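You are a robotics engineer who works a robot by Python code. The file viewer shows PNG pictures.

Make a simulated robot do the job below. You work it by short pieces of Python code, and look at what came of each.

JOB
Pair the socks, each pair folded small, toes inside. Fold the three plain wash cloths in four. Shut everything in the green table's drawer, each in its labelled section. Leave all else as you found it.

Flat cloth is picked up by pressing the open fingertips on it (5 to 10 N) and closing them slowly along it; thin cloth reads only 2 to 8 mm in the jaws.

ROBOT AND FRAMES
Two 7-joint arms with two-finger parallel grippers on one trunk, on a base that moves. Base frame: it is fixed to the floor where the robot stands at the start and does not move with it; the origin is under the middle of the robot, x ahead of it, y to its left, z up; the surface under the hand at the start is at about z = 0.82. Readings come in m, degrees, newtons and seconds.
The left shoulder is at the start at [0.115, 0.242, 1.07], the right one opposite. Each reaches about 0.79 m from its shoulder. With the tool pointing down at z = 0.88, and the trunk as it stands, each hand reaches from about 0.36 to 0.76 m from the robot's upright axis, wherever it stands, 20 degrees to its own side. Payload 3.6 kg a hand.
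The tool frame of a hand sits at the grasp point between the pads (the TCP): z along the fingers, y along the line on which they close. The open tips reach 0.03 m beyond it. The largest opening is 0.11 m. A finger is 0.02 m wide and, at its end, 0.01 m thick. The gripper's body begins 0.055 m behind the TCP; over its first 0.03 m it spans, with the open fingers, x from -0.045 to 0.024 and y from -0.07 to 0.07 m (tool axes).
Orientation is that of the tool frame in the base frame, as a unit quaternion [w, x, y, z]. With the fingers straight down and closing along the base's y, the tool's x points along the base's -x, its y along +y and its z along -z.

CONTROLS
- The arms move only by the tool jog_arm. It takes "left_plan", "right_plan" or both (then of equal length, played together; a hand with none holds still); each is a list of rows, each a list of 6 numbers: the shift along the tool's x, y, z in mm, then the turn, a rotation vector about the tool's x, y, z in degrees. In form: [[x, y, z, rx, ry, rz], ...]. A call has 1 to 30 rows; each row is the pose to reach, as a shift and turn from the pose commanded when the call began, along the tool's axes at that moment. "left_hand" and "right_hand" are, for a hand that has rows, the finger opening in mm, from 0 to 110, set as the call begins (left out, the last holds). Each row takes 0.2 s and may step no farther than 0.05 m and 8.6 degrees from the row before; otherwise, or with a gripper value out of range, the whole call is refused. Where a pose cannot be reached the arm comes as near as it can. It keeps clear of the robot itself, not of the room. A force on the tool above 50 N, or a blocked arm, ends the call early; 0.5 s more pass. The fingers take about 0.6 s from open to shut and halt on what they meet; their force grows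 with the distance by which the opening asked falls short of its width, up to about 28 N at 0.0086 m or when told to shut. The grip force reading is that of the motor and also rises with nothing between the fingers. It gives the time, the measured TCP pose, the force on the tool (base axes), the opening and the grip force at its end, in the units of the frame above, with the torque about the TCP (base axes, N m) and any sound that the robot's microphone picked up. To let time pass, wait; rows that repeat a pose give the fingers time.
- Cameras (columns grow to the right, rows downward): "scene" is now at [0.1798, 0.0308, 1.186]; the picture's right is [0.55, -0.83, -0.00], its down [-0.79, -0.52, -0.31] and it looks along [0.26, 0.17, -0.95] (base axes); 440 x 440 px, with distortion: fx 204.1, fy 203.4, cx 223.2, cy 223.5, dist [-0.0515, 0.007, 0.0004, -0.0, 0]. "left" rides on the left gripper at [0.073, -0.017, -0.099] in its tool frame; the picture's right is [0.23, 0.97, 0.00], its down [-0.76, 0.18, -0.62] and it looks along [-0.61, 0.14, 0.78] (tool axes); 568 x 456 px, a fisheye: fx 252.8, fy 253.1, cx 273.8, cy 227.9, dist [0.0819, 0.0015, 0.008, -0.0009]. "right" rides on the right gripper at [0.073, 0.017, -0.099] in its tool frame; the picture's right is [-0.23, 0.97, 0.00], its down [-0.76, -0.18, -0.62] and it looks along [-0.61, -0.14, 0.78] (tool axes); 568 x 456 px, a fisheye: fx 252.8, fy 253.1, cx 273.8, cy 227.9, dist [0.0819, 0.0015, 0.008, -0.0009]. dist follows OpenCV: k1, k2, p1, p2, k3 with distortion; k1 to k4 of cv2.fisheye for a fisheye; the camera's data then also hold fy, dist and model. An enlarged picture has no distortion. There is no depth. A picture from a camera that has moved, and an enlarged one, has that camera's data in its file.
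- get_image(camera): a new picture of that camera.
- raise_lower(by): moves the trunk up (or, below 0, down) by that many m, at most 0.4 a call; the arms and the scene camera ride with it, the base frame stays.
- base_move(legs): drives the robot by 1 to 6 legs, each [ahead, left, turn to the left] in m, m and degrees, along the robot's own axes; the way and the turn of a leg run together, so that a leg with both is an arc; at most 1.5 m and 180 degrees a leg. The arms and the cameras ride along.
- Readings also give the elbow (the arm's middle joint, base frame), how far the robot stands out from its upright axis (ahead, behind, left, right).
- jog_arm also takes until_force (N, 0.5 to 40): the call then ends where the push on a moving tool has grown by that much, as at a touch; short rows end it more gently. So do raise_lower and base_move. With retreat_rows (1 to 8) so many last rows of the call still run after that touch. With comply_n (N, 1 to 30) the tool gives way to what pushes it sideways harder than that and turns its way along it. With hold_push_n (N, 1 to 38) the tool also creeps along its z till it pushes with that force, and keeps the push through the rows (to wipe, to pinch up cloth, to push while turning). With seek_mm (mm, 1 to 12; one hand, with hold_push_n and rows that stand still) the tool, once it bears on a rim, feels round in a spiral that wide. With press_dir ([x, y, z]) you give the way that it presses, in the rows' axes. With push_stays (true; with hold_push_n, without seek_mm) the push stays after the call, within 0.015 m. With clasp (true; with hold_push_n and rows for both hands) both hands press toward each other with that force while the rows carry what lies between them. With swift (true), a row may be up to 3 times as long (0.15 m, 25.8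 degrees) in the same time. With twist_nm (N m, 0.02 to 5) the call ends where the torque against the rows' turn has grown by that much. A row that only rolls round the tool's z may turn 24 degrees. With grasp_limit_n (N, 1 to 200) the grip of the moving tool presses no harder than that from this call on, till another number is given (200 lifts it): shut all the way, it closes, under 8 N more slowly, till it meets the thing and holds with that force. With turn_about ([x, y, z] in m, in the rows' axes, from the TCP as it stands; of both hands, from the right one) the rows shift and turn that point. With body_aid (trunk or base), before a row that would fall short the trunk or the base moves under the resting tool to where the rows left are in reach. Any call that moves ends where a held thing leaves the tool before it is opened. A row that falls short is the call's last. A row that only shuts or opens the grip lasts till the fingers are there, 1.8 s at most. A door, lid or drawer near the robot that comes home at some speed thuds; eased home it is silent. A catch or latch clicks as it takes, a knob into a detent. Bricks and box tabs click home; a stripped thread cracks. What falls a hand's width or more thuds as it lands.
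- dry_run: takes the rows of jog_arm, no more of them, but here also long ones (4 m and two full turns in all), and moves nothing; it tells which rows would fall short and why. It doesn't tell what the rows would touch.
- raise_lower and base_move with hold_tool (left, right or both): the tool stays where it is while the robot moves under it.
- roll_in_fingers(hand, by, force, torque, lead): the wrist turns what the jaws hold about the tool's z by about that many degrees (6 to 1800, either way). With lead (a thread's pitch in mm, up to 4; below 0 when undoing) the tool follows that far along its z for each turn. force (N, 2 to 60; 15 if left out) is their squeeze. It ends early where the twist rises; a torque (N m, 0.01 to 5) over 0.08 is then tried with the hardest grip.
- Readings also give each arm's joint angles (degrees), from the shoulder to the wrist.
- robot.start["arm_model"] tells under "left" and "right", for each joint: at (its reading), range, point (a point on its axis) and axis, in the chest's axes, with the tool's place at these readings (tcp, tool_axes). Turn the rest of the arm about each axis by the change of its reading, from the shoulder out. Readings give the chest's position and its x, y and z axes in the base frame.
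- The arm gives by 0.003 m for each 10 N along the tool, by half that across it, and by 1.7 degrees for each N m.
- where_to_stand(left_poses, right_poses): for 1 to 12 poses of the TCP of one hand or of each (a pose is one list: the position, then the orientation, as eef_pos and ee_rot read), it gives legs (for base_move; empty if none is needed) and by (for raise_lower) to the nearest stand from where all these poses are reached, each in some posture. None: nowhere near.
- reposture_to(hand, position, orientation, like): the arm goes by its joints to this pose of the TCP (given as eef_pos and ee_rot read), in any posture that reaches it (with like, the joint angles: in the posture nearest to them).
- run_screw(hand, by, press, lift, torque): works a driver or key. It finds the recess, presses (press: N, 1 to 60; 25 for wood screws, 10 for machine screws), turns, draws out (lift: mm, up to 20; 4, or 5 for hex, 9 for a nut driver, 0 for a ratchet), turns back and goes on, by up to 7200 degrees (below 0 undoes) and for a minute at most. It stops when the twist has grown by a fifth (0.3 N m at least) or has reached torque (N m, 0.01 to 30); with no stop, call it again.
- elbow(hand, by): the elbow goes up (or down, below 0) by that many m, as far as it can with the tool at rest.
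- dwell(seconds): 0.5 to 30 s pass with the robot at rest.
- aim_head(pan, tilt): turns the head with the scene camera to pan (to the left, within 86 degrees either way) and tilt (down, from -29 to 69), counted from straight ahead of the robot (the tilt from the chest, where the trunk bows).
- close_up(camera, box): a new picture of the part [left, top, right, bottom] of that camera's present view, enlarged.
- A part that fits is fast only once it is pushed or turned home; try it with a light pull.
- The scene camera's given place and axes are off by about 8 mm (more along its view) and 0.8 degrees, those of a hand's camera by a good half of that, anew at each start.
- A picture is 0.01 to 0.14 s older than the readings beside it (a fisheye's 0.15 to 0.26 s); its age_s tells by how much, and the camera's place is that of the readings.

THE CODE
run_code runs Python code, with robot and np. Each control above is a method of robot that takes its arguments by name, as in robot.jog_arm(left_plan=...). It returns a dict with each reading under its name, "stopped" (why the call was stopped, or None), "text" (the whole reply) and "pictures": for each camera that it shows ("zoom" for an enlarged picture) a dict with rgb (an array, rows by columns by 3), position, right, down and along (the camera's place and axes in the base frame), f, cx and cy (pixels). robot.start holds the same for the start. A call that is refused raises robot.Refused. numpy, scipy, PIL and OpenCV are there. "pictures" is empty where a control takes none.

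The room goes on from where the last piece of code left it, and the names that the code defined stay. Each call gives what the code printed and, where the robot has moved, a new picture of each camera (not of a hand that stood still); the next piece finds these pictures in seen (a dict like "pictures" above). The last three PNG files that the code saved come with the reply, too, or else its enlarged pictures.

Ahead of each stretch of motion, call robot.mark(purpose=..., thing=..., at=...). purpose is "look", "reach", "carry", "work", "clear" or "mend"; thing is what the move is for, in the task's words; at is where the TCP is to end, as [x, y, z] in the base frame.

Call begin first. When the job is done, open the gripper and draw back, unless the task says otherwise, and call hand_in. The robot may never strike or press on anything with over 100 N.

Request:
begin()

```text
The code runs in /workdir/runs/start0.
time_s: 0.0
left_eef_pos: [0.4035, 0.3986, 0.9283]
left_ee_rot: [-0.001, -0.002, 1.0, 0.0]
left_force: [0.0, 0.0, 0.0]
left_torque: [0.0, 0.0, 0.0]
left_width: 0.11
left_grip_force: 0.1
left_joint angles: [10.4, 116.3, -0.7, 124.4, 133.4, -84.0, 56.6]
left_elbow: [0.156, 0.5207, 1.2051]
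right_eef_pos: [0.4854, -0.027, 0.8953]
right_ee_rot: [-0.003, 0.003, 1.0, 0.001]
right_force: [0.0, 0.0, 0.0]
right_torque: [0.0, 0.0, 0.0]
right_width: 0.11
right_grip_force: 0.0
right_joint angles: [112.0, 17.7, -94.9, 100.6, -116.6, 103.8, -129.8]
right_elbow: [0.419, -0.3092, 1.1031]
trunk travel left (down, up): [-0.188, 0.575]
robot x, y, heading: [0.0005, -0.0023, -0.2]
stands out: [0.54, 0.28, 0.6, 0.36]
chest position: [0.0962, 0.0003, 1.075]
chest axes: [[0.964, 0.0, -0.2658], [0.0, 1.0, -0.0002], [0.2658, 0.0002, 0.964]]
head pan, tilt: [33.5, 71.6]
at 0 s; pictures: scene, right, left
```

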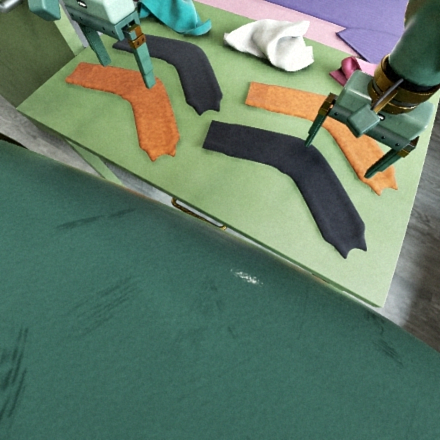

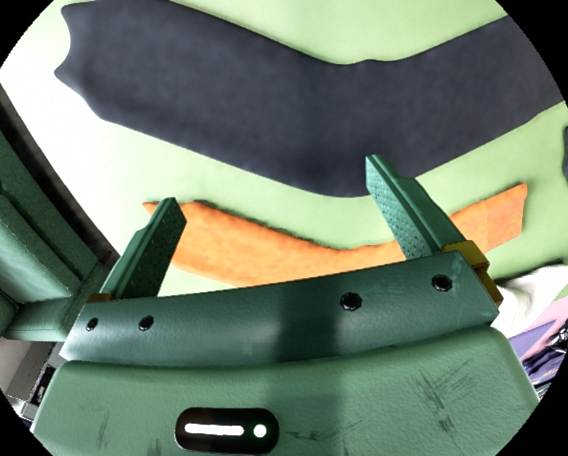

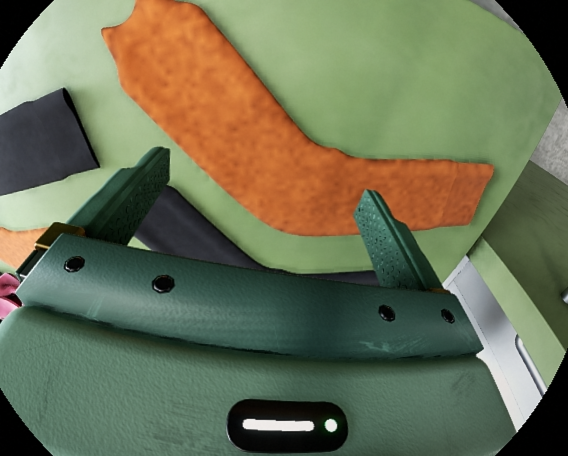

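```python
s=robot.start
for k,v in s.items():
    if k=='pictures':
        for c,p in v.items(): print(c,{a:(b if a!='rgb' else b.shape) for a,b in p.items()})
    else: print(k,v)
print([m for m in dir(robot) if not m.startswith('_')])
import os; print(os.getcwd(), os.listdir('.'))
```

```text
stopped None
text time_s: 0.0
left_eef_pos: [0.4035, 0.3986, 0.9283]
left_ee_rot: [-0.001, -0.002, 1.0, 0.0]
left_force: [0.0, 0.0, 0.0]
left_torque: [0.0, 0.0, 0.0]
left_width: 0.11
left_grip_force: 0.1
left_joint angles: [10.4, 116.3, -0.7, 124.4, 133.4, -84.0, 56.6]
left_elbow: [0.156, 0.5207, 1.2051]
right_eef_pos: [0.4854, -0.027, 0.8953]
right_ee_rot: [-0.003, 0.003, 1.0, 0.001]
right_force: [0.0, 0.0, 0.0]
right_torque: [0.0, 0.0, 0.0]
right_width: 0.11
right_grip_force: 0.0
right_joint angles: [112.0, 17.7, -94.9, 100.6, -116.6, 103.8, -129.8]
right_elbow: [0.419, -0.3092, 1.1031]
trunk travel left (down, up): [-0.188, 0.575]
robot x, y, heading: [0.0005, -0.0023, -0.2]
stands out: [0.54, 0.28, 0.6, 0.36]
chest position: [0.0962, 0.0003, 1.075]
chest axes: [[0.964, 0.0, -0.2658], [0.0, 1.0, -0.0002], [0.2658, 0.0002, 0.964]]
head pan, tilt: [33.5, 71.6]
time_s 0.0
left_eef_pos [0.4035, 0.3986, 0.9283]
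left_ee_rot [-0.001, -0.002, 1.0, 0.0]
left_force [0.0, 0.0, 0.0]
left_torque [0.0, 0.0, 0.0]
left_width 0.11
left_grip_force 0.1
left_joint angles [10.4, 116.3, -0.7, 124.4, 133.4, -84.0, 56.6]
left_elbow [0.156, 0.5207, 1.2051]
right_eef_pos [0.4854, -0.027, 0.8953]
right_ee_rot [-0.003, 0.003, 1.0, 0.001]
right_force [0.0, 0.0, 0.0]
right_torque [0.0, 0.0, 0.0]
right_width 0.11
right_grip_force 0.0
right_joint angles [112.0, 17.7, -94.9, 100.6, -116.6, 103.8, -129.8]
right_elbow [0.419, -0.3092, 1.1031]
trunk travel left (down, up) [-0.188, 0.575]
robot x, y, heading [0.0005, -0.0023, -0.2]
stands out [0.54, 0.28, 0.6, 0.36]
chest position [0.0962, 0.0003, 1.075]
chest axes [[0.964, 0.0, -0.2658], [0.0, 1.0, -0.0002], [0.2658, 0.0002, 0.964]]
head pan, tilt [33.5, 71.6]
scene {'position': array([0.1798, 0.0308, 1.186 ]), 'right': array([ 5.523e-01, -8.337e-01, -2.000e-04]), 'down': array([-0.7914, -0.5242, -0.3146]), 'along': array([ 0.2622,  0.1739, -0.9492]), 'f': 204.1, 'cx': 223.2, 'cy': 223.5, 'fy': 203.4, 'dist': array([-0.0515,  0.007 ,  0.0004, -0.    ,  0.    ]), 'model': 'radial', 'age_s': 0.026, 'rgb': (440, 440, 3)}
right {'position': array([ 0.4134, -0.009 ,  0.994 ]), 'right': array([0.2313, 0.9729, 0.002 ]), 'down': array([ 0.7632, -0.1826,  0.6199]), 'along': array([ 0.6034, -0.1419, -0.7847]), 'f': 252.8, 'cx': 273.8, 'cy': 227.9, 'fy': 253.1, 'dist': array([ 0.0819,  0.0015,  0.008 , -0.0009]), 'model': 'fisheye', 'age_s': 0.216, 'rgb': (456, 568, 3)}
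left {'position': array([0.3305, 0.381 , 1.026 ]), 'right': array([-0.2312,  0.9729,  0.0014]), 'down': array([0.7619, 0.1802, 0.6222]), 'along': array([ 0.6051,  0.1449, -0.7829]), 'f': 252.8, 'cx': 273.8, 'cy': 227.9, 'fy': 253.1, 'dist': array([ 0.0819,  0.0015,  0.008 , -0.0009]), 'model': 'fisheye', 'age_s': 0.183, 'rgb': (456, 568, 3)}
arm_model {'left': {'at': [10.36, 116.34, -0.68, 124.45, 133.37, -83.96, 56.56], 'range': [[-66.0, 170.0], [-23.0, 147.0], [-147.0, 147.0], [2.0, 144.0], [-164.0, 164.0], [-164.0, 164.0], [-172.0, 172.0]], 'point': [[0.0193, 0.1735, 0.0002], [0.0193, 0.2415, 0.0002], [0.0118, 0.3254, 0.041], [0.023, 0.5213, 0.1413], [0.1164, 0.4966, 0.1448], [0.2844, 0.3982, 0.1239], [0.299, 0.3982, 0.0708]], 'axis': [[0.0, -1.0, -0.0002], [0.9836, 0.0, 0.1804], [0.0801, -0.8961, -0.4366], [0.15, 0.4438, -0.8835], [-0.8579, 0.5025, 0.1068], [-0.8276, -0.4796, 0.2916], [-0.264, -0.0009, 0.9645]], 'slides': [False, False, False, False, False, False, False], 'tcp': [0.3346, 0.3983, -0.0594], 'tool_axes': [[-0.9645, -0.0027, -0.264], [-0.0028, 1.0, 0.0001], [0.264, 0.0009, -0.9645]]}, 'right': {'at': [112.03, 17.67, -94.92, 100.6, -116.57, 103.78, -129.76], 'range': [[-66.0, 170.0], [-23.0, 147.0], [-147.0, 147.0], [2.0, 144.0], [-164.0, 164.0], [-164.0, 164.0], [-172.0, 172.0]], 'point': [[0.0193, -0.1739, 0.0001], [0.0193, -0.2419, 0.0001], [0.1019, -0.2703, 0.0336], [0.3039, -0.3089, 0.1128], [0.3442, -0.2214, 0.1202], [0.3726, -0.0277, 0.1139], [0.387, -0.0275, 0.0609]], 'axis': [[0.0, -1.0, -0.0002], [0.3757, 0.0002, -0.9268], [0.8831, -0.3035, 0.3579], [-0.3502, 0.0816, 0.9331], [0.1446, 0.989, -0.0322], [-0.5088, 0.5589, -0.6548], [0.262, 0.0027, -0.9651]], 'slides': [False, False, False, False, False, False, False], 'tcp': [0.4223, -0.0272, -0.0694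], 'tool_axes': [[-0.9651, 0.0056, -0.2619], [0.0047, 1.0, 0.004], [0.262, 0.0027, -0.9651]]}}
['Refused', 'start']
/workdir/runs/start0 ['now.json', '.link', '.new', '.mark', '.shown', 'printed.txt', 'pics']
at 0 s; pictures: none, as the robot has not moved
```

```python
import cv2, json
from PIL import Image, ImageDraw
from scipy.spatial.transform import Rotation as Rot
def save(p,name,scale=1):
    rgb=p['rgb'] if isinstance(p,dict) else p
    im=Image.fromarray(np.asarray(rgb).astype(np.uint8))
    if scale!=1: im=im.resize((int(im.width*scale),int(im.height*scale)),Image.LANCZOS)
    im.save(name)
def project(p,P):
    P=np.atleast_2d(np.asarray(P,float))-np.asarray(p['position'])
    X=P@np.asarray(p['right']);Y=P@np.asarray(p['down']);Z=P@np.asarray(p['along'])
    f=p['f'];fy=p.get('fy',f);m=p.get('model');d=p.get('dist')
    if m=='fisheye':
        r=np.hypot(X,Y);th=np.arctan2(r,Z)
        td=th*(1+d[0]*th**2+d[1]*th**4+d[2]*th**6+d[3]*th**8)
        s=td/np.maximum(r,1e-9);x=X*s;y=Y*s
    else:
        Zs=np.where(Z>1e-3,Z,np.nan)
        x=X/Zs;y=Y/Zs
        if d is not None and m is not None:
            r2=x*x+y*y;k=1+d[0]*r2+d[1]*r2**2+d[4]*r2**3
            x,y=x*k+2*d[2]*x*y+d[3]*(r2+2*x*x), y*k+d[2]*(r2+2*y*y)+2*d[3]*x*y
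    return np.stack([x*f+p['cx'],y*fy+p['cy']],-1)
def ray(p,uv):
    uv=np.atleast_2d(np.asarray(uv,float))
    f=p['f'];fy=p.get('fy',f);m=p.get('model');d=p.get('dist')
    x=(uv[:,0]-p['cx'])/f;y=(uv[:,1]-p['cy'])/fy
    if m=='fisheye':
        td=np.hypot(x,y);th=td.copy()
        for _ in range(30):
            g=th*(1+d[0]*th**2+d[1]*th**4+d[2]*th**6+d[3]*th**8)-td
            dg=1+3*d[0]*th**2+5*d[1]*th**4+7*d[2]*th**6+9*d[3]*th**8
            th-=g/dg
        s=np.sin(th)/np.maximum(td,1e-9);v=np.stack([x*s,y*s,np.cos(th)],-1)
    else:
        if d is not None and m is not None:
            x0,y0=x.copy(),y.copy()
            for _ in range(30):
                r2=x*x+y*y;k=1+d[0]*r2+d[1]*r2**2+d[4]*r2**3
                x,y=(x0-2*d[2]*x*y-d[3]*(r2+2*x*x))/k,(y0-d[2]*(r2+2*y*y)-2*d[3]*x*y)/k
        v=np.stack([x,y,np.ones_like(x)],-1);v/=np.linalg.norm(v,axis=1)[:,None]
    return v@np.array([p['right'],p['down'],p['along']])
def onz(p,uv,z):
    r=ray(p,uv);o=np.asarray(p['position'])
    return o+r*((z-o[2])/r[:,2])[:,None]
def tri(*pu):
    A=np.zeros((3,3));b=np.zeros(3)
    for p,uv in pu:
        r=ray(p,uv)[0];M=np.eye(3)-np.outer(r,r);A+=M;b+=M@np.asarray(p['position'])
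    X=np.linalg.solve(A,b)
    return X,[float(np.linalg.norm(np.cross(ray(p,uv)[0],X-p['position']))) for p,uv in pu]
def ortho(p,xr,yr,z=0.82,res=0.001,name=None,grid=0.05,ret=False):
    # picture up = +x, picture left = +y
    xs=np.arange(xr[1],xr[0],-res);ys=np.arange(yr[1],yr[0],-res)
    Xg,Yg=np.meshgrid(xs,ys,indexing='ij')
    uv=project(p,np.stack([Xg.ravel(),Yg.ravel(),np.full(Xg.size,z)],-1))
    uv=np.nan_to_num(uv,nan=-100).astype(np.float32).reshape(Xg.shape+(2,))
    im=cv2.remap(np.ascontiguousarray(p['rgb']).astype(np.uint8),uv[...,0],uv[...,1],cv2.INTER_CUBIC)
    if name:
        drawgrid(im,xr,yr,res,grid).save(name)
    return im
def drawgrid(im,xr,yr,res,grid=0.05):
    I=Image.fromarray(im).convert('RGBA');O=Image.new('RGBA',I.size,(0,0,0,0));D=ImageDraw.Draw(O)
    if grid:
        for x in np.arange(np.ceil(xr[0]/grid)*grid,xr[1],grid):
            r=(xr[1]-x)/res;D.line([(0,r),(I.width,r)],fill=(255,255,0,70));D.text((2,r-11),'%.2f'%x,fill=(255,0,0,255))
        for y in np.arange(np.ceil(yr[0]/grid)*grid,yr[1],grid):
            c=(yr[1]-y)/res;D.line([(c,0),(c,I.height)],fill=(255,255,0,70));D.text((c+2,2),'%.2f'%y,fill=(255,0,0,255))
    return Image.alpha_composite(I,O).convert('RGB')
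np.set_printoptions(precision=4,suppress=True)
S0=robot.start['pictures']
ortho(S0['scene'],(0.2,0.95),(-0.35,0.75),name='o0.png')
robot.mark(purpose='look',thing='the green table with socks and cloths',at=[0.4854,-0.027,0.8953])
r=robot.aim_head(pan=18,tilt=35)
print(r['text'])
save(r['pictures']['scene'],'s1.png',2)
```

```text
time_s: 1.4
left_eef_pos: [0.4037, 0.3985, 0.9282]
left_ee_rot: [-0.002, -0.001, 1.0, 0.0]
left_force: [-0.3, -0.3, 0.0]
left_torque: [0.03, -0.05, 0.0]
left_width: 0.11
left_grip_force: 0.1
left_joint angles: [10.2, 116.4, -0.6, 124.4, 133.4, -83.9, 56.5]
left_elbow: [0.156, 0.5207, 1.2051]
right_eef_pos: [0.4855, -0.027, 0.8954]
right_ee_rot: [-0.003, 0.003, 1.0, 0.001]
right_force: [0.0, -0.1, -0.2]
right_torque: [0.02, 0.0, 0.0]
right_width: 0.11
right_grip_force: 0.0
right_joint angles: [112.0, 17.7, -94.9, 100.6, -116.5, 103.8, -129.8]
right_elbow: [0.419, -0.3092, 1.1031]
trunk travel left (down, up): [-0.188, 0.575]
robot x, y, heading: [0.0005, -0.0023, -0.2]
stands out: [0.54, 0.28, 0.6, 0.36]
chest position: [0.0962, 0.0003, 1.075]
chest axes: [[0.964, 0.0, -0.2658], [0.0, 1.0, -0.0002], [0.2658, 0.0002, 0.964]]
head pan, tilt: [18.1, 35.1]
Traceback (most recent call last):
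  File "code2", line 77, in <module>
    save(r['pictures']['scene'],'s1.png',2)
         ~~~~~~~~~~~~~^^^^^^^^^
KeyError: 'scene'
at 1 s; pictures: scene, o0.png
```

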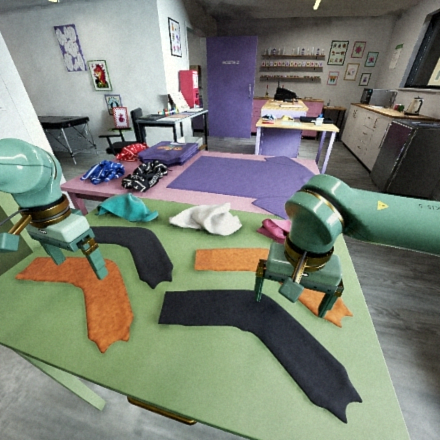

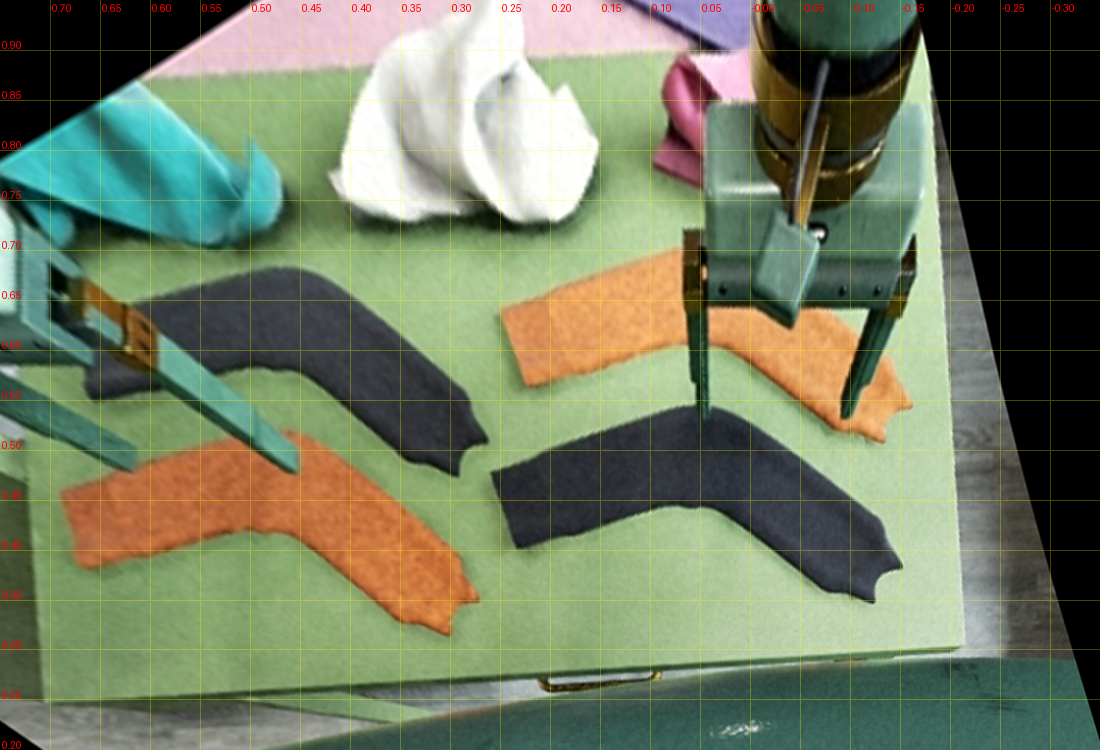

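```python
p1=robot.get_image(camera='scene')['pictures']['scene']
print({a:b for a,b in p1.items() if a!='rgb'})
save(p1,'s1.png',2.5)
z=robot.close_up(camera='scene',box=[40,110,330,290])['pictures']['zoom']
print({a:(b if a!='rgb' else b.shape) for a,b in z.items()})
save(z,'z1.png',1.5)
ortho(p1,(0.2,1.1),(-0.35,0.85),name='o1.png')
```

```text
{'position': array([0.2255, 0.0302, 1.2362]), 'right': array([ 0.3104, -0.9506,  0.    ]), 'down': array([-0.5466, -0.1785, -0.8181]), 'along': array([ 0.7777,  0.254 , -0.575 ]), 'f': 204.1, 'cx': 223.2, 'cy': 223.5, 'fy': 203.4, 'dist': array([-0.0515,  0.007 ,  0.0004, -0.    ,  0.    ]), 'model': 'radial', 'age_s': 0.027}
{'position': array([0.2255, 0.0302, 1.2362]), 'right': array([ 0.3104, -0.9506,  0.    ]), 'down': array([-0.5466, -0.1785, -0.8181]), 'along': array([ 0.7777,  0.254 , -0.575 ]), 'f': 295.6, 'cx': 280.4, 'cy': 256.6, 'age_s': 0.027, 'rgb': (440, 440, 3)}
at 1 s; pictures: s1.png, z1.png, o1.png
```

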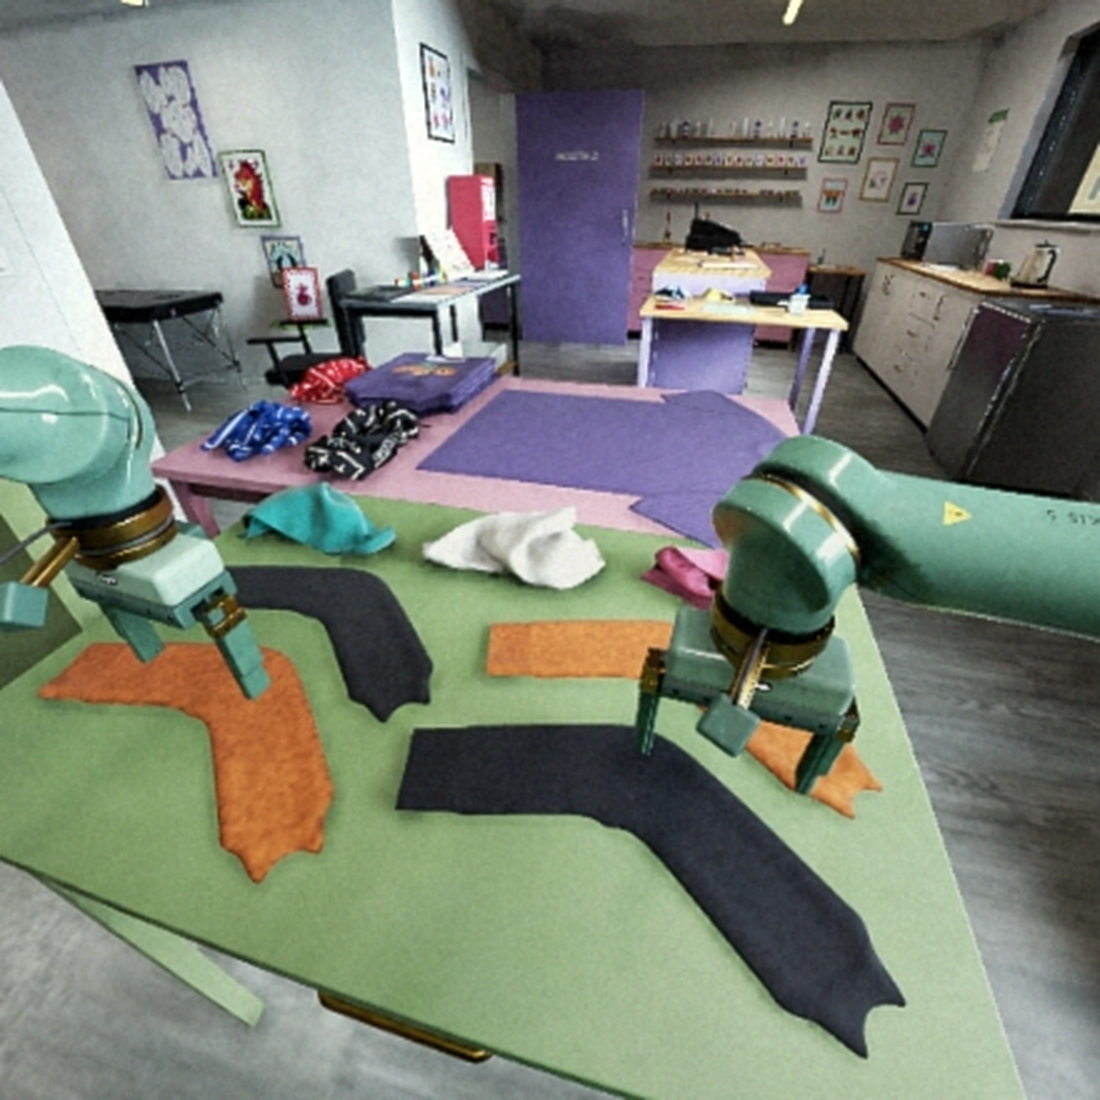

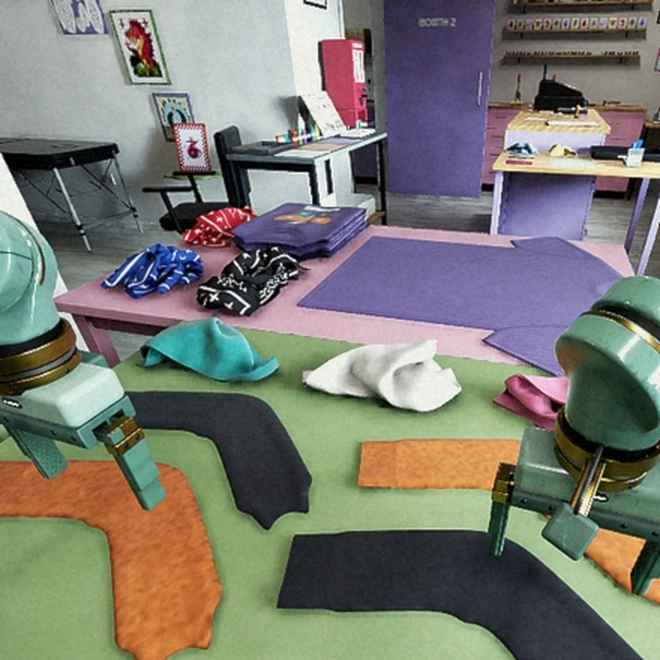

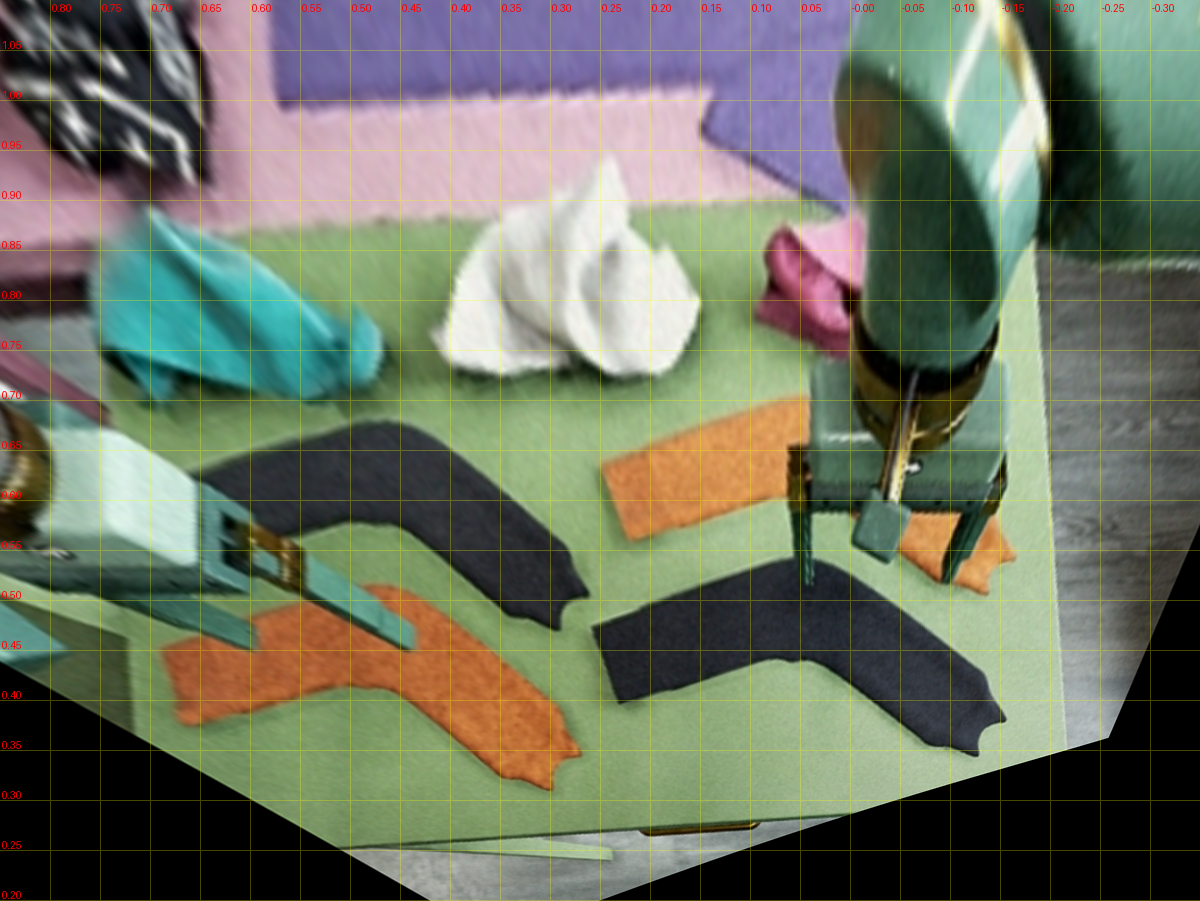

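```python
import time
def cam(c='scene'): return robot.get_image(camera=c)['pictures'][c]
def zoom(box,c='scene'):
    return robot.close_up(camera=c,box=[int(round(b)) for b in box])['pictures']['zoom']
def zoom_at(P,half,c='scene',p=None):
    p=p or cam(c);u,v=project(p,P)[0];H,W=p['rgb'].shape[:2]
    u=min(max(u,half),W-half);v=min(max(v,half),H-half)
    return zoom([u-half,v-half,u+half,v+half],c)
def hires(xr,yr,z=0.82,res=0.001,name=None,c='scene',tile=110,grid=0.05):
    p=cam(c);H,W=p['rgb'].shape[:2]
    xs=np.arange(xr[1],xr[0],-res);ys=np.arange(yr[1],yr[0],-res)
    Xg,Yg=np.meshgrid(xs,ys,indexing='ij');P=np.stack([Xg.ravel(),Yg.ravel(),np.full(Xg.size,z)],-1)
    uv=np.nan_to_num(project(p,P),nan=-100)
    out=ortho(p,xr,yr,z,res).reshape(-1,3).astype(float)*1e-3;wt=np.full(len(P),1e-3)
    ok=(uv[:,0]>=0)&(uv[:,0]<W)&(uv[:,1]>=0)&(uv[:,1]<H)
    u0,v0=uv[ok].min(0);u1,v1=uv[ok].max(0);st=tile*0.88
    nu=max(1,int(np.ceil((u1-u0-tile)/st))+1);nv=max(1,int(np.ceil((v1-v0-tile)/st))+1);Z=[]
    for a in (np.linspace(u0,u1-tile,nu) if nu>1 else [(u0+u1-tile)/2]):
        for b in (np.linspace(v0,v1-tile,nv) if nv>1 else [(v0+v1-tile)/2]):
            a_=min(max(a,0),W-tile);b_=min(max(b,0),H-tile)
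            m=ok&(uv[:,0]>a_+3)&(uv[:,0]<a_+tile-3)&(uv[:,1]>b_+3)&(uv[:,1]<b_+tile-3)
            if m.sum()<50: continue
            zp=zoom([a_,b_,a_+tile,b_+tile],c);Z.append(zp)
            q=np.nan_to_num(project(zp,P),nan=-100);h,w=zp['rgb'].shape[:2]
            w_=np.clip(np.minimum(np.minimum(q[:,0],w-1-q[:,0]),np.minimum(q[:,1],h-1-q[:,1])),0,30)
            q=q.astype(np.float32).reshape(Xg.shape+(2,))
            im=cv2.remap(np.ascontiguousarray(zp['rgb']).astype(np.uint8),q[...,0],q[...,1],cv2.INTER_LINEAR).reshape(-1,3)
            out+=im*w_[:,None];wt+=w_
    im=(out/wt[:,None]).clip(0,255).astype(np.uint8).reshape(Xg.shape+(3,))
    if name: drawgrid(im,xr,yr,res,grid).save(name)
    return im
def sheet(ps,name,cols=2,size=None):
    ims=[Image.fromarray(np.asarray(p['rgb'] if isinstance(p,dict) else p).astype(np.uint8)) for p in ps]
    if size: ims=[i.resize((size,int(size*i.height/i.width)),Image.LANCZOS) for i in ims]
    w=max(i.width for i in ims);h=max(i.height for i in ims);rows=(len(ims)+cols-1)//cols
    S=Image.new('RGB',(w*cols,h*rows))
    for k,i in enumerate(ims): S.paste(i,((k%cols)*w,(k//cols)*h))
    S.save(name)
H1=hires((0.22,0.98),(-0.25,0.8),name='h1.png',res=0.0008)
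zs=[zoom_at([0.77,0.58,0.84],38,p=p1),zoom_at([0.78,0.29,0.84],38,p=p1),zoom_at([0.8,0.02,0.84],38,p=p1),zoom_at([0.27,0.15,0.80],45,p=p1)]
sheet(zs,'c.png',size=600)
```

```text
at 1 s; pictures: h1.png, c.png
```

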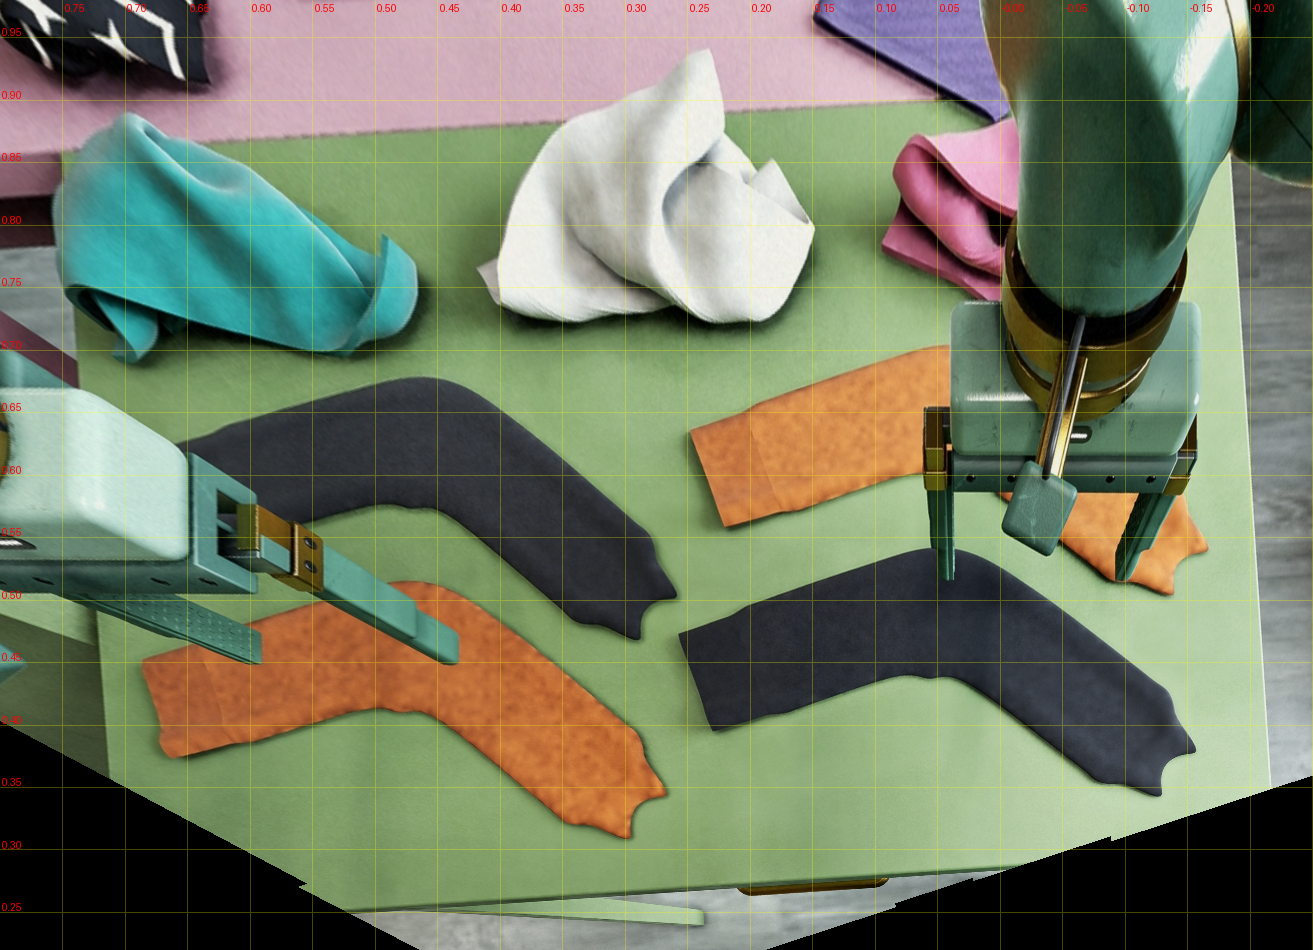

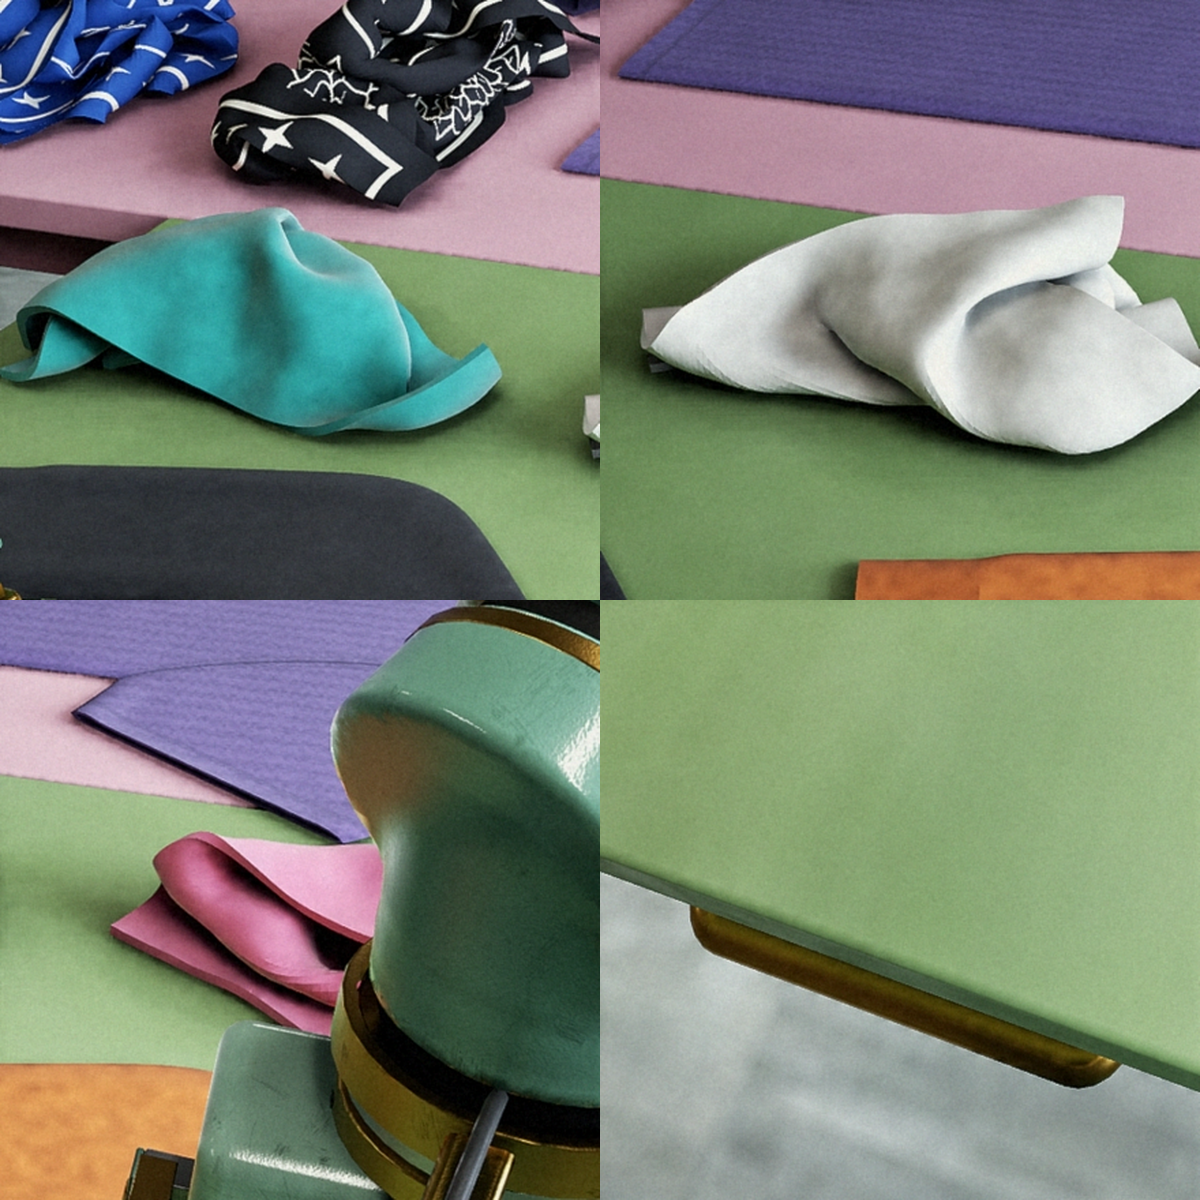

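```python
robot.mark(purpose='look',thing='the room left of the green table',at=[0.4854,-0.027,0.8953])
r=robot.aim_head(pan=80,tilt=35)
p2=cam();print({a:b for a,b in p2.items() if a!='rgb'})
save(p2,'s2.png',2.5)
```

```text
{'position': array([0.1505, 0.0954, 1.2362]), 'right': array([ 0.9847, -0.1742, -0.0006]), 'down': array([-0.1006, -0.5657, -0.8184]), 'along': array([ 0.1423,  0.806 , -0.5746]), 'f': 204.1, 'cx': 223.2, 'cy': 223.5, 'fy': 203.4, 'dist': array([-0.0515,  0.007 ,  0.0004, -0.    ,  0.    ]), 'model': 'radial', 'age_s': 0.018}
at 3 s; pictures: scene, s2.png
```

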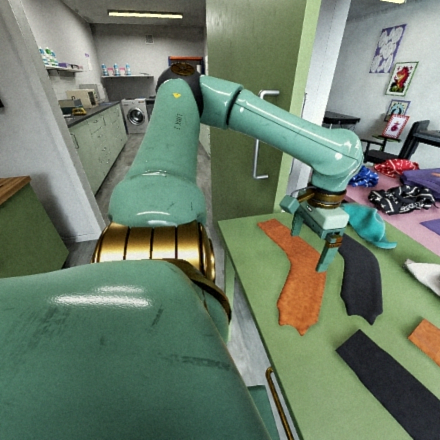

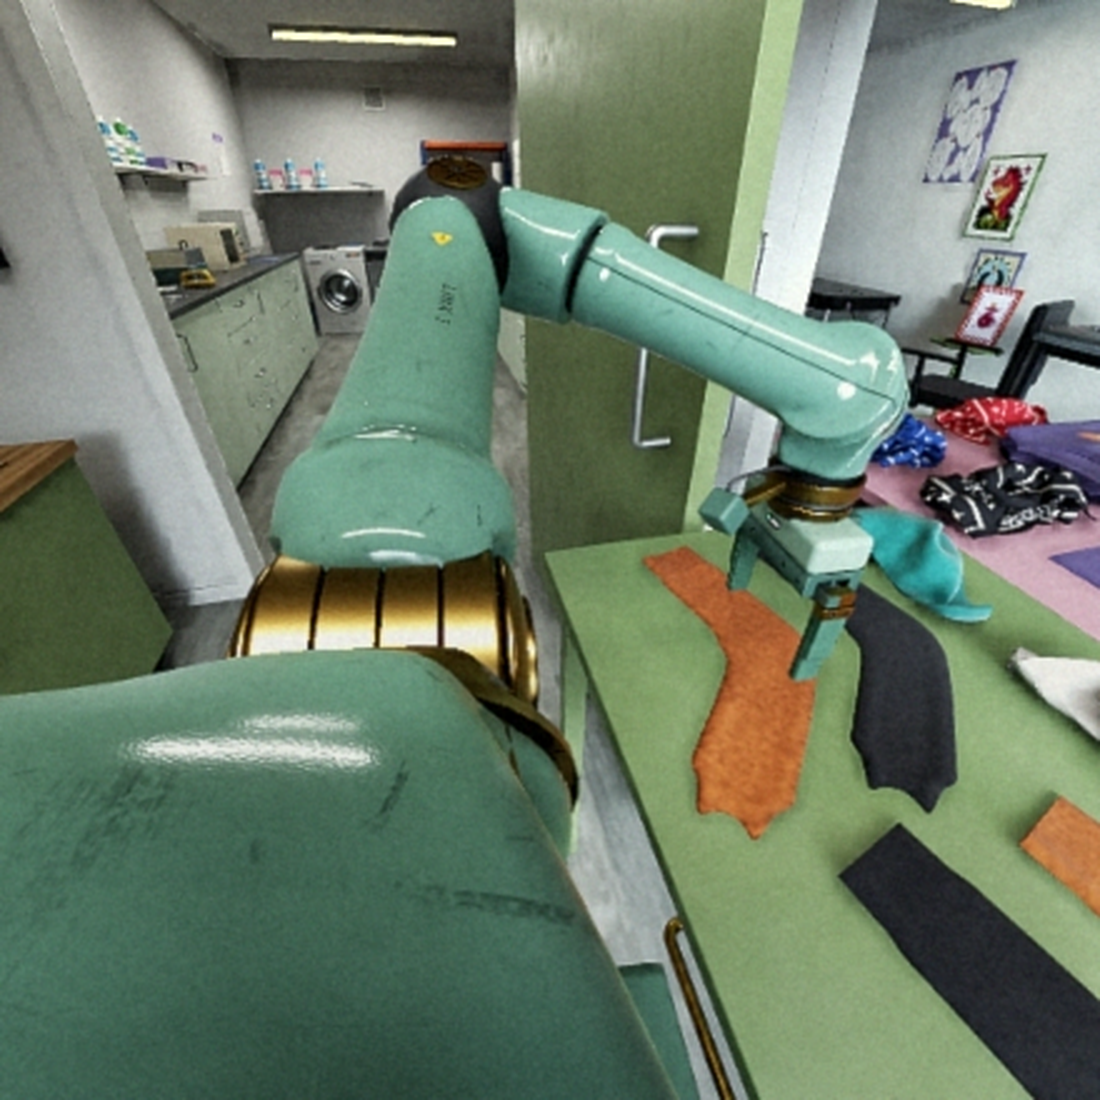

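```python
def vplane(p,uv):
    r=ray(p,uv)[0];return np.array(p['position'][:2]),r[:2]/np.linalg.norm(r[:2])
def cross2(a,b):
    t=np.linalg.solve(np.array([a[1],-b[1]]).T,b[0]-a[0]);return a[0]+t[0]*a[1]
a=vplane(p2,[685/2.5,530/2.5]);a2=vplane(p2,[765/2.5,2/2.5]);b=vplane(S0['left'],[485,239]);b2=vplane(S0['left'],[560,312]);c=vplane(p1,[82/2.5,632/2.5])
print(a,a2,b,b2,c);print(cross2(a,b),cross2(a,c),cross2(b,c))
print('hinge dir',vplane(p2,[528/2.5,400/2.5]))
print('floor', onz(p2,[[165/2.5,610/2.5],[245/2.5,598/2.5],[175/2.5,632/2.5],[527/2.5,395/2.5]],0))
print('base corner',onz(p2,[[662/2.5,965/2.5]],0.25))
save(S0['left'],'l0.png',2)
# arm model
AM=robot.start['arm_model']
def fk(h,q,full=False):
    m=AM[h];R=np.eye(3);t=np.zeros(3);pts=[];axs=[]
    for i in range(7):
        ax=np.array(m['axis'][i]);ax/=np.linalg.norm(ax);pt=np.array(m['point'][i])
        pts.append(R@pt+t);axs.append(R@ax)
        Ri=Rot.from_rotvec(ax*np.radians(q[i]-m['at'][i])).as_matrix()
        t=R@(pt-Ri@pt)+t;R=R@Ri
    P=R@np.array(m['tcp'])+t;T=R@np.array(m['tool_axes']).T
    return (P,T,np.array(pts),np.array(axs)) if full else (P,T)
print(fk('left',AM['left']['at']))
for h in ('left','right'):
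    P,T,pts,axs=fk(h,np.zeros(7),True);print(h,P,T,pts,axs,sep='\n')
```

```text
(array([0.1505, 0.0954]), array([0.4442, 0.8959])) (array([0.1505, 0.0954]), array([0.4424, 0.8968])) (array([0.3305, 0.381 ]), array([0.3385, 0.941 ])) (array([0.3305, 0.381 ]), array([0.293 , 0.9561])) (array([0.2255, 0.0302]), array([0.3223, 0.9467]))
[0.4321 0.6634] [0.4607 0.7211] [0.5988 1.1268]
hinge dir (array([0.1505, 0.0954]), array([0.1156, 0.9933]))
floor [[-1.069   1.757   0.    ]
 [-0.7818  1.7808  0.    ]
 [-0.9764  1.6188  0.    ]
 [ 0.6088  4.0898  0.    ]]
base corner [[0.3609 0.3336 0.25  ]]
(array([ 0.3346,  0.3983, -0.0594]), array([[-0.9645, -0.0028,  0.264 ],
       [-0.0027,  1.    ,  0.0009],
       [-0.264 ,  0.0001, -0.9645]]))
left
[ 0.0197  0.2416 -0.7899]
[[-1.      0.0001  0.0005]
 [ 0.0001  1.      0.0001]
 [-0.0005  0.0001 -1.    ]]
[[ 0.0193  0.1735  0.0002]
 [ 0.0193  0.2415  0.0002]
 [ 0.0193  0.2415 -0.0934]
 [ 0.0486  0.2415 -0.3118]
 [ 0.0195  0.2415 -0.404 ]
 [ 0.0196  0.2416 -0.5998]
 [ 0.0197  0.2416 -0.6549]]
[[ 0.     -1.     -0.0002]
 [ 1.      0.      0.0006]
 [-0.0006 -0.0002  1.    ]
 [ 0.0001 -1.     -0.0001]
 [-0.0005 -0.0001  1.    ]
 [-0.0003 -0.866   0.5001]
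 [-0.0005 -0.0001  1.    ]]
right
[ 0.0198 -0.2417 -0.7898]
[[-1.      0.      0.0006]
 [ 0.      1.      0.0004]
 [-0.0005  0.0003 -1.    ]]
[[ 0.0193 -0.1739  0.0001]
 [ 0.0193 -0.2419  0.0001]
 [ 0.0194 -0.2419 -0.0935]
 [ 0.0487 -0.2418 -0.3119]
 [ 0.0196 -0.2417 -0.404 ]
 [ 0.0198 -0.2416 -0.5999]
 [ 0.0198 -0.2416 -0.6548]]
[[ 0.     -1.     -0.0002]
 [-1.      0.     -0.0006]
 [ 0.0006  0.0003 -1.    ]
 [ 0.0001 -1.     -0.0003]
 [ 0.0006  0.0002 -1.    ]
 [ 0.0003 -0.8658 -0.5004]
 [ 0.0006  0.0004 -1.    ]]
at 3 s; pictures: l0.png
```

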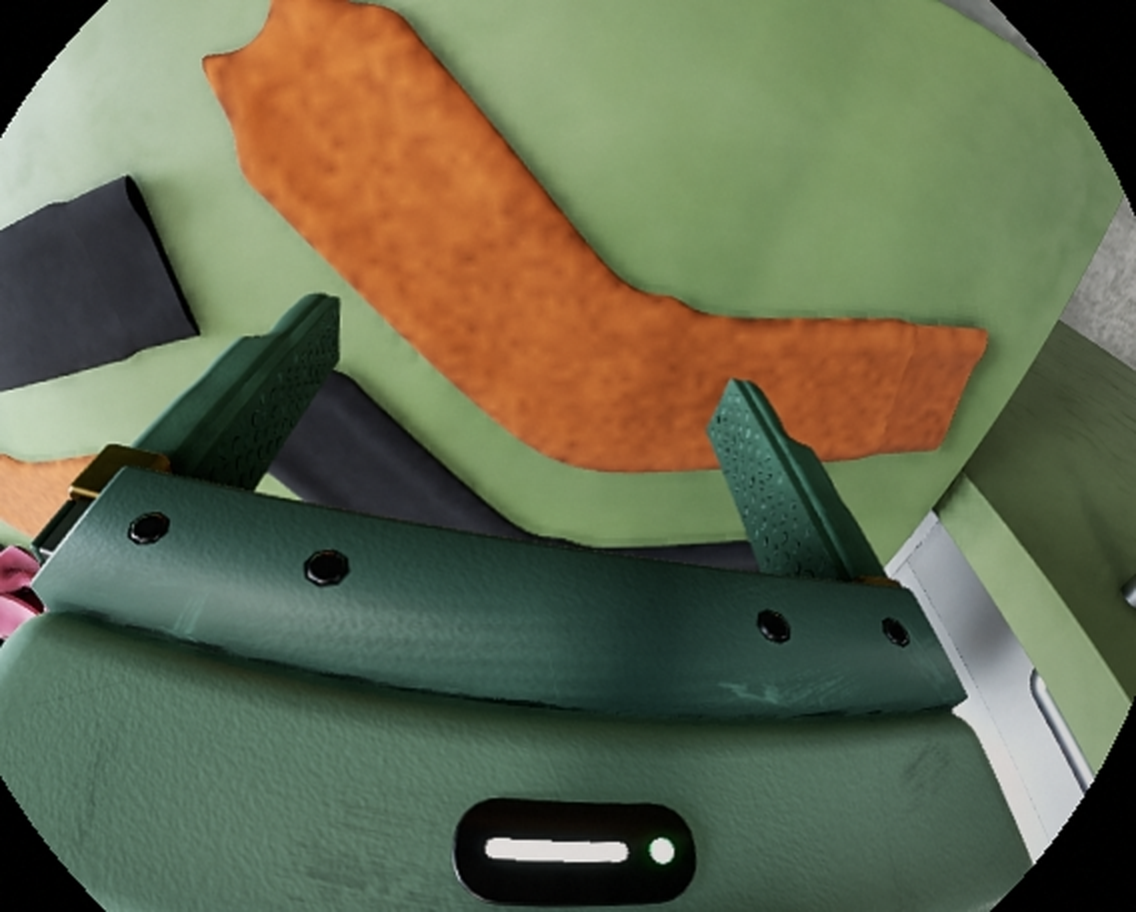

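```python
from scipy.optimize import least_squares
from scipy.spatial.transform import Slerp
from scipy.interpolate import CubicSpline, PchipInterpolator
DOWN=np.diag([-1.,1,-1])
def ori(yaw=0,lean=0,toward=0):
    """tool down, turned by yaw about z; then fingers swung by lean degrees toward compass direction 'toward' (deg, 0=+x)"""
    a=np.radians(toward);ax=np.array([np.sin(a),-np.cos(a),0])
    return Rot.from_rotvec(ax*np.radians(lean)).as_matrix()@Rot.from_euler('z',yaw,degrees=True).as_matrix()@DOWN
def q2R(q): return Rot.from_quat([q[1],q[2],q[3],q[0]]).as_matrix()
def R2q(R):
    q=Rot.from_matrix(R).as_quat();return [float(q[3]),float(q[0]),float(q[1]),float(q[2])]
ST=dict(r)
def chest(base=None):
    c=np.array(ST['chest position']);A=np.array(ST['chest axes']).T
    if base is not None:
        b=ST['robot x, y, heading'];Rz=Rot.from_euler('z',base[2]-b[2],degrees=True).as_matrix()
        c=Rz@(c-np.array([b[0],b[1],0]))+np.array([base[0],base[1],base[3] if len(base)>3 else 0]);A=Rz@A
    return c,A
def ik(h,P,R,q0=None,base=None,w=0.002):
    c,A=chest(base);Pl=A.T@(np.array(P)-c);Rl=A.T@R
    q0=np.array(ST[h+'_joint angles'] if q0 is None else q0,float);rg=np.array(AM[h]['range'])
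    def f(q):
        p,T=fk(h,q);return np.r_[(p-Pl)*100,Rot.from_matrix(Rl.T@T).as_rotvec()*20,(q-q0)*w]
    s=least_squares(f,np.clip(q0,rg[:,0]+1.1,rg[:,1]-1.1),bounds=(rg[:,0]+1,rg[:,1]-1),max_nfev=60)
    p,T,pts,_=fk(h,s.x,True)
    return s.x,float(np.linalg.norm(p-Pl)),float(np.degrees(Rot.from_matrix(Rl.T@T).magnitude())),A@pts[3]+c
def ikpath(h,poses,base=None,n=5):
    q=np.array(ST[h+'_joint angles'],float);c,A=chest(base);p,T=fk(h,q);P0=A@p+c;R0=A@T
    for P,R in poses:
        sl=Slerp([0,1],Rot.from_matrix([R0,R]))
        for t in np.linspace(0,1,n+1)[1:]:
            q,e,ea,el=ik(h,P0+(np.array(P)-P0)*t,sl(t).as_matrix(),q,base)
        print(h,np.round(P,3),'err %.3f %.1f'%(e,ea),'q',np.round(q),'elbow',np.round(el,2));P0=np.array(P);R0=R
for base in [(0,0.18,3.4),(-0.03,0.2,3.4)]:
    print(base)
    ikpath('left',[([0.61,0.21,0.85],ori(16)),([0.425,0.645,0.85],ori(16)),([0.595,0.635,0.85],ori(16)),([0.445,0.22,0.85],ori(16)),([0.74,0.55,0.87],ori(0,20,0))],base)
    ikpath('right',[([0.535,-0.115,0.85],ori(-36)),([0.35,0.315,0.85],ori(-36)),([0.505,0.305,0.85],ori(-36)),([0.375,-0.105,0.85],ori(-36)),([0.76,0.03,0.87],ori(0,20,0))],base)
```

```text
(0, 0.18, 3.4)
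left [0.61 0.21 0.85] err 0.106 23.4 q [-65. 146.  73. 103. 110. -63.  98.] elbow [0.36 0.6  1.11]
left [0.425 0.645 0.85 ] err 0.000 0.0 q [-57.  99.  65. 110. 120. -98.  71.] elbow [0.15 0.74 1.08]
left [0.595 0.635 0.85 ] err 0.000 0.0 q [-65. 132.  66.  65. 131. -92.  54.] elbow [0.31 0.66 1.1 ]
left [0.445 0.22  0.85 ] err 0.059 14.4 q [-65. 146.  75. 122. 111. -74. 121.] elbow [0.36 0.6  1.11]
left [0.74 0.55 0.87] err 0.021 4.6 q [-65. 146.  63.  56. 119. -62.  34.] elbow [0.36 0.6  1.1 ]
right [ 0.535 -0.115  0.85 ] err 0.000 0.0 q [ 109.   62. -100.  105. -121.  100. -128.] elbow [ 0.32 -0.3   1.08]
right [0.35  0.315 0.85 ] err 0.000 0.0 q [ 100.   -7.  -92.  100. -130.  109.  -68.] elbow [0.43 0.04 1.04]
right [0.505 0.305 0.85 ] err 0.000 0.0 q [ 103.   -5.  -93.   72. -124.  105.  -96.] elbow [0.43 0.03 1.06]
right [ 0.375 -0.105  0.85 ] err 0.000 0.0 q [ 105.   81.  -97.  142. -128.  103. -112.] elbow [ 0.22 -0.35  1.07]
right [0.76 0.03 0.87] err 0.000 0.0 q [ 105.   18.  -94.   48. -123.   83. -168.] elbow [ 0.44 -0.1   1.06]
(-0.03, 0.2, 3.4)
left [0.61 0.21 0.85] err 0.129 27.1 q [-65. 146.  73. 101. 108. -59.  95.] elbow [0.33 0.62 1.11]
left [0.425 0.645 0.85 ] err 0.000 0.0 q [-61. 106.  68. 106. 121. -97.  73.] elbow [0.16 0.75 1.09]
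left [0.595 0.635 0.85 ] err 0.000 0.0 q [-65. 140.  61.  55. 136. -91.  51.] elbow [0.31 0.65 1.1 ]
left [0.445 0.22  0.85 ] err 0.076 17.8 q [-65. 146.  75. 119. 110. -70. 116.] elbow [0.33 0.62 1.11]
left [0.74 0.55 0.87] err 0.042 8.8 q [-65. 146.  64.  59. 115. -57.  36.] elbow [0.33 0.62 1.1 ]
right [ 0.535 -0.115  0.85 ] err 0.000 0.0 q [ 109.   60. -101.   96. -119.   99. -135.] elbow [ 0.3  -0.27  1.08]
right [0.35  0.315 0.85 ] err 0.000 0.0 q [ 101.   -3.  -92.  100. -129.  108.  -72.] elbow [0.41 0.03 1.05]
right [0.505 0.305 0.85 ] err 0.000 0.0 q [ 104.   -3.  -94.   69. -123.  104. -101.] elbow [0.41 0.03 1.06]
right [ 0.375 -0.105  0.85 ] err 0.000 0.0 q [ 106.   81.  -98.  134. -127.  103. -119.] elbow [ 0.19 -0.33  1.07]
right [0.76 0.03 0.87] err 0.006 2.2 q [ 112.   13. -122.   37.  -90.   68. -171.] elbow [ 0.41 -0.06  1.09]
at 3 s; pictures: none, as the robot has not moved
```

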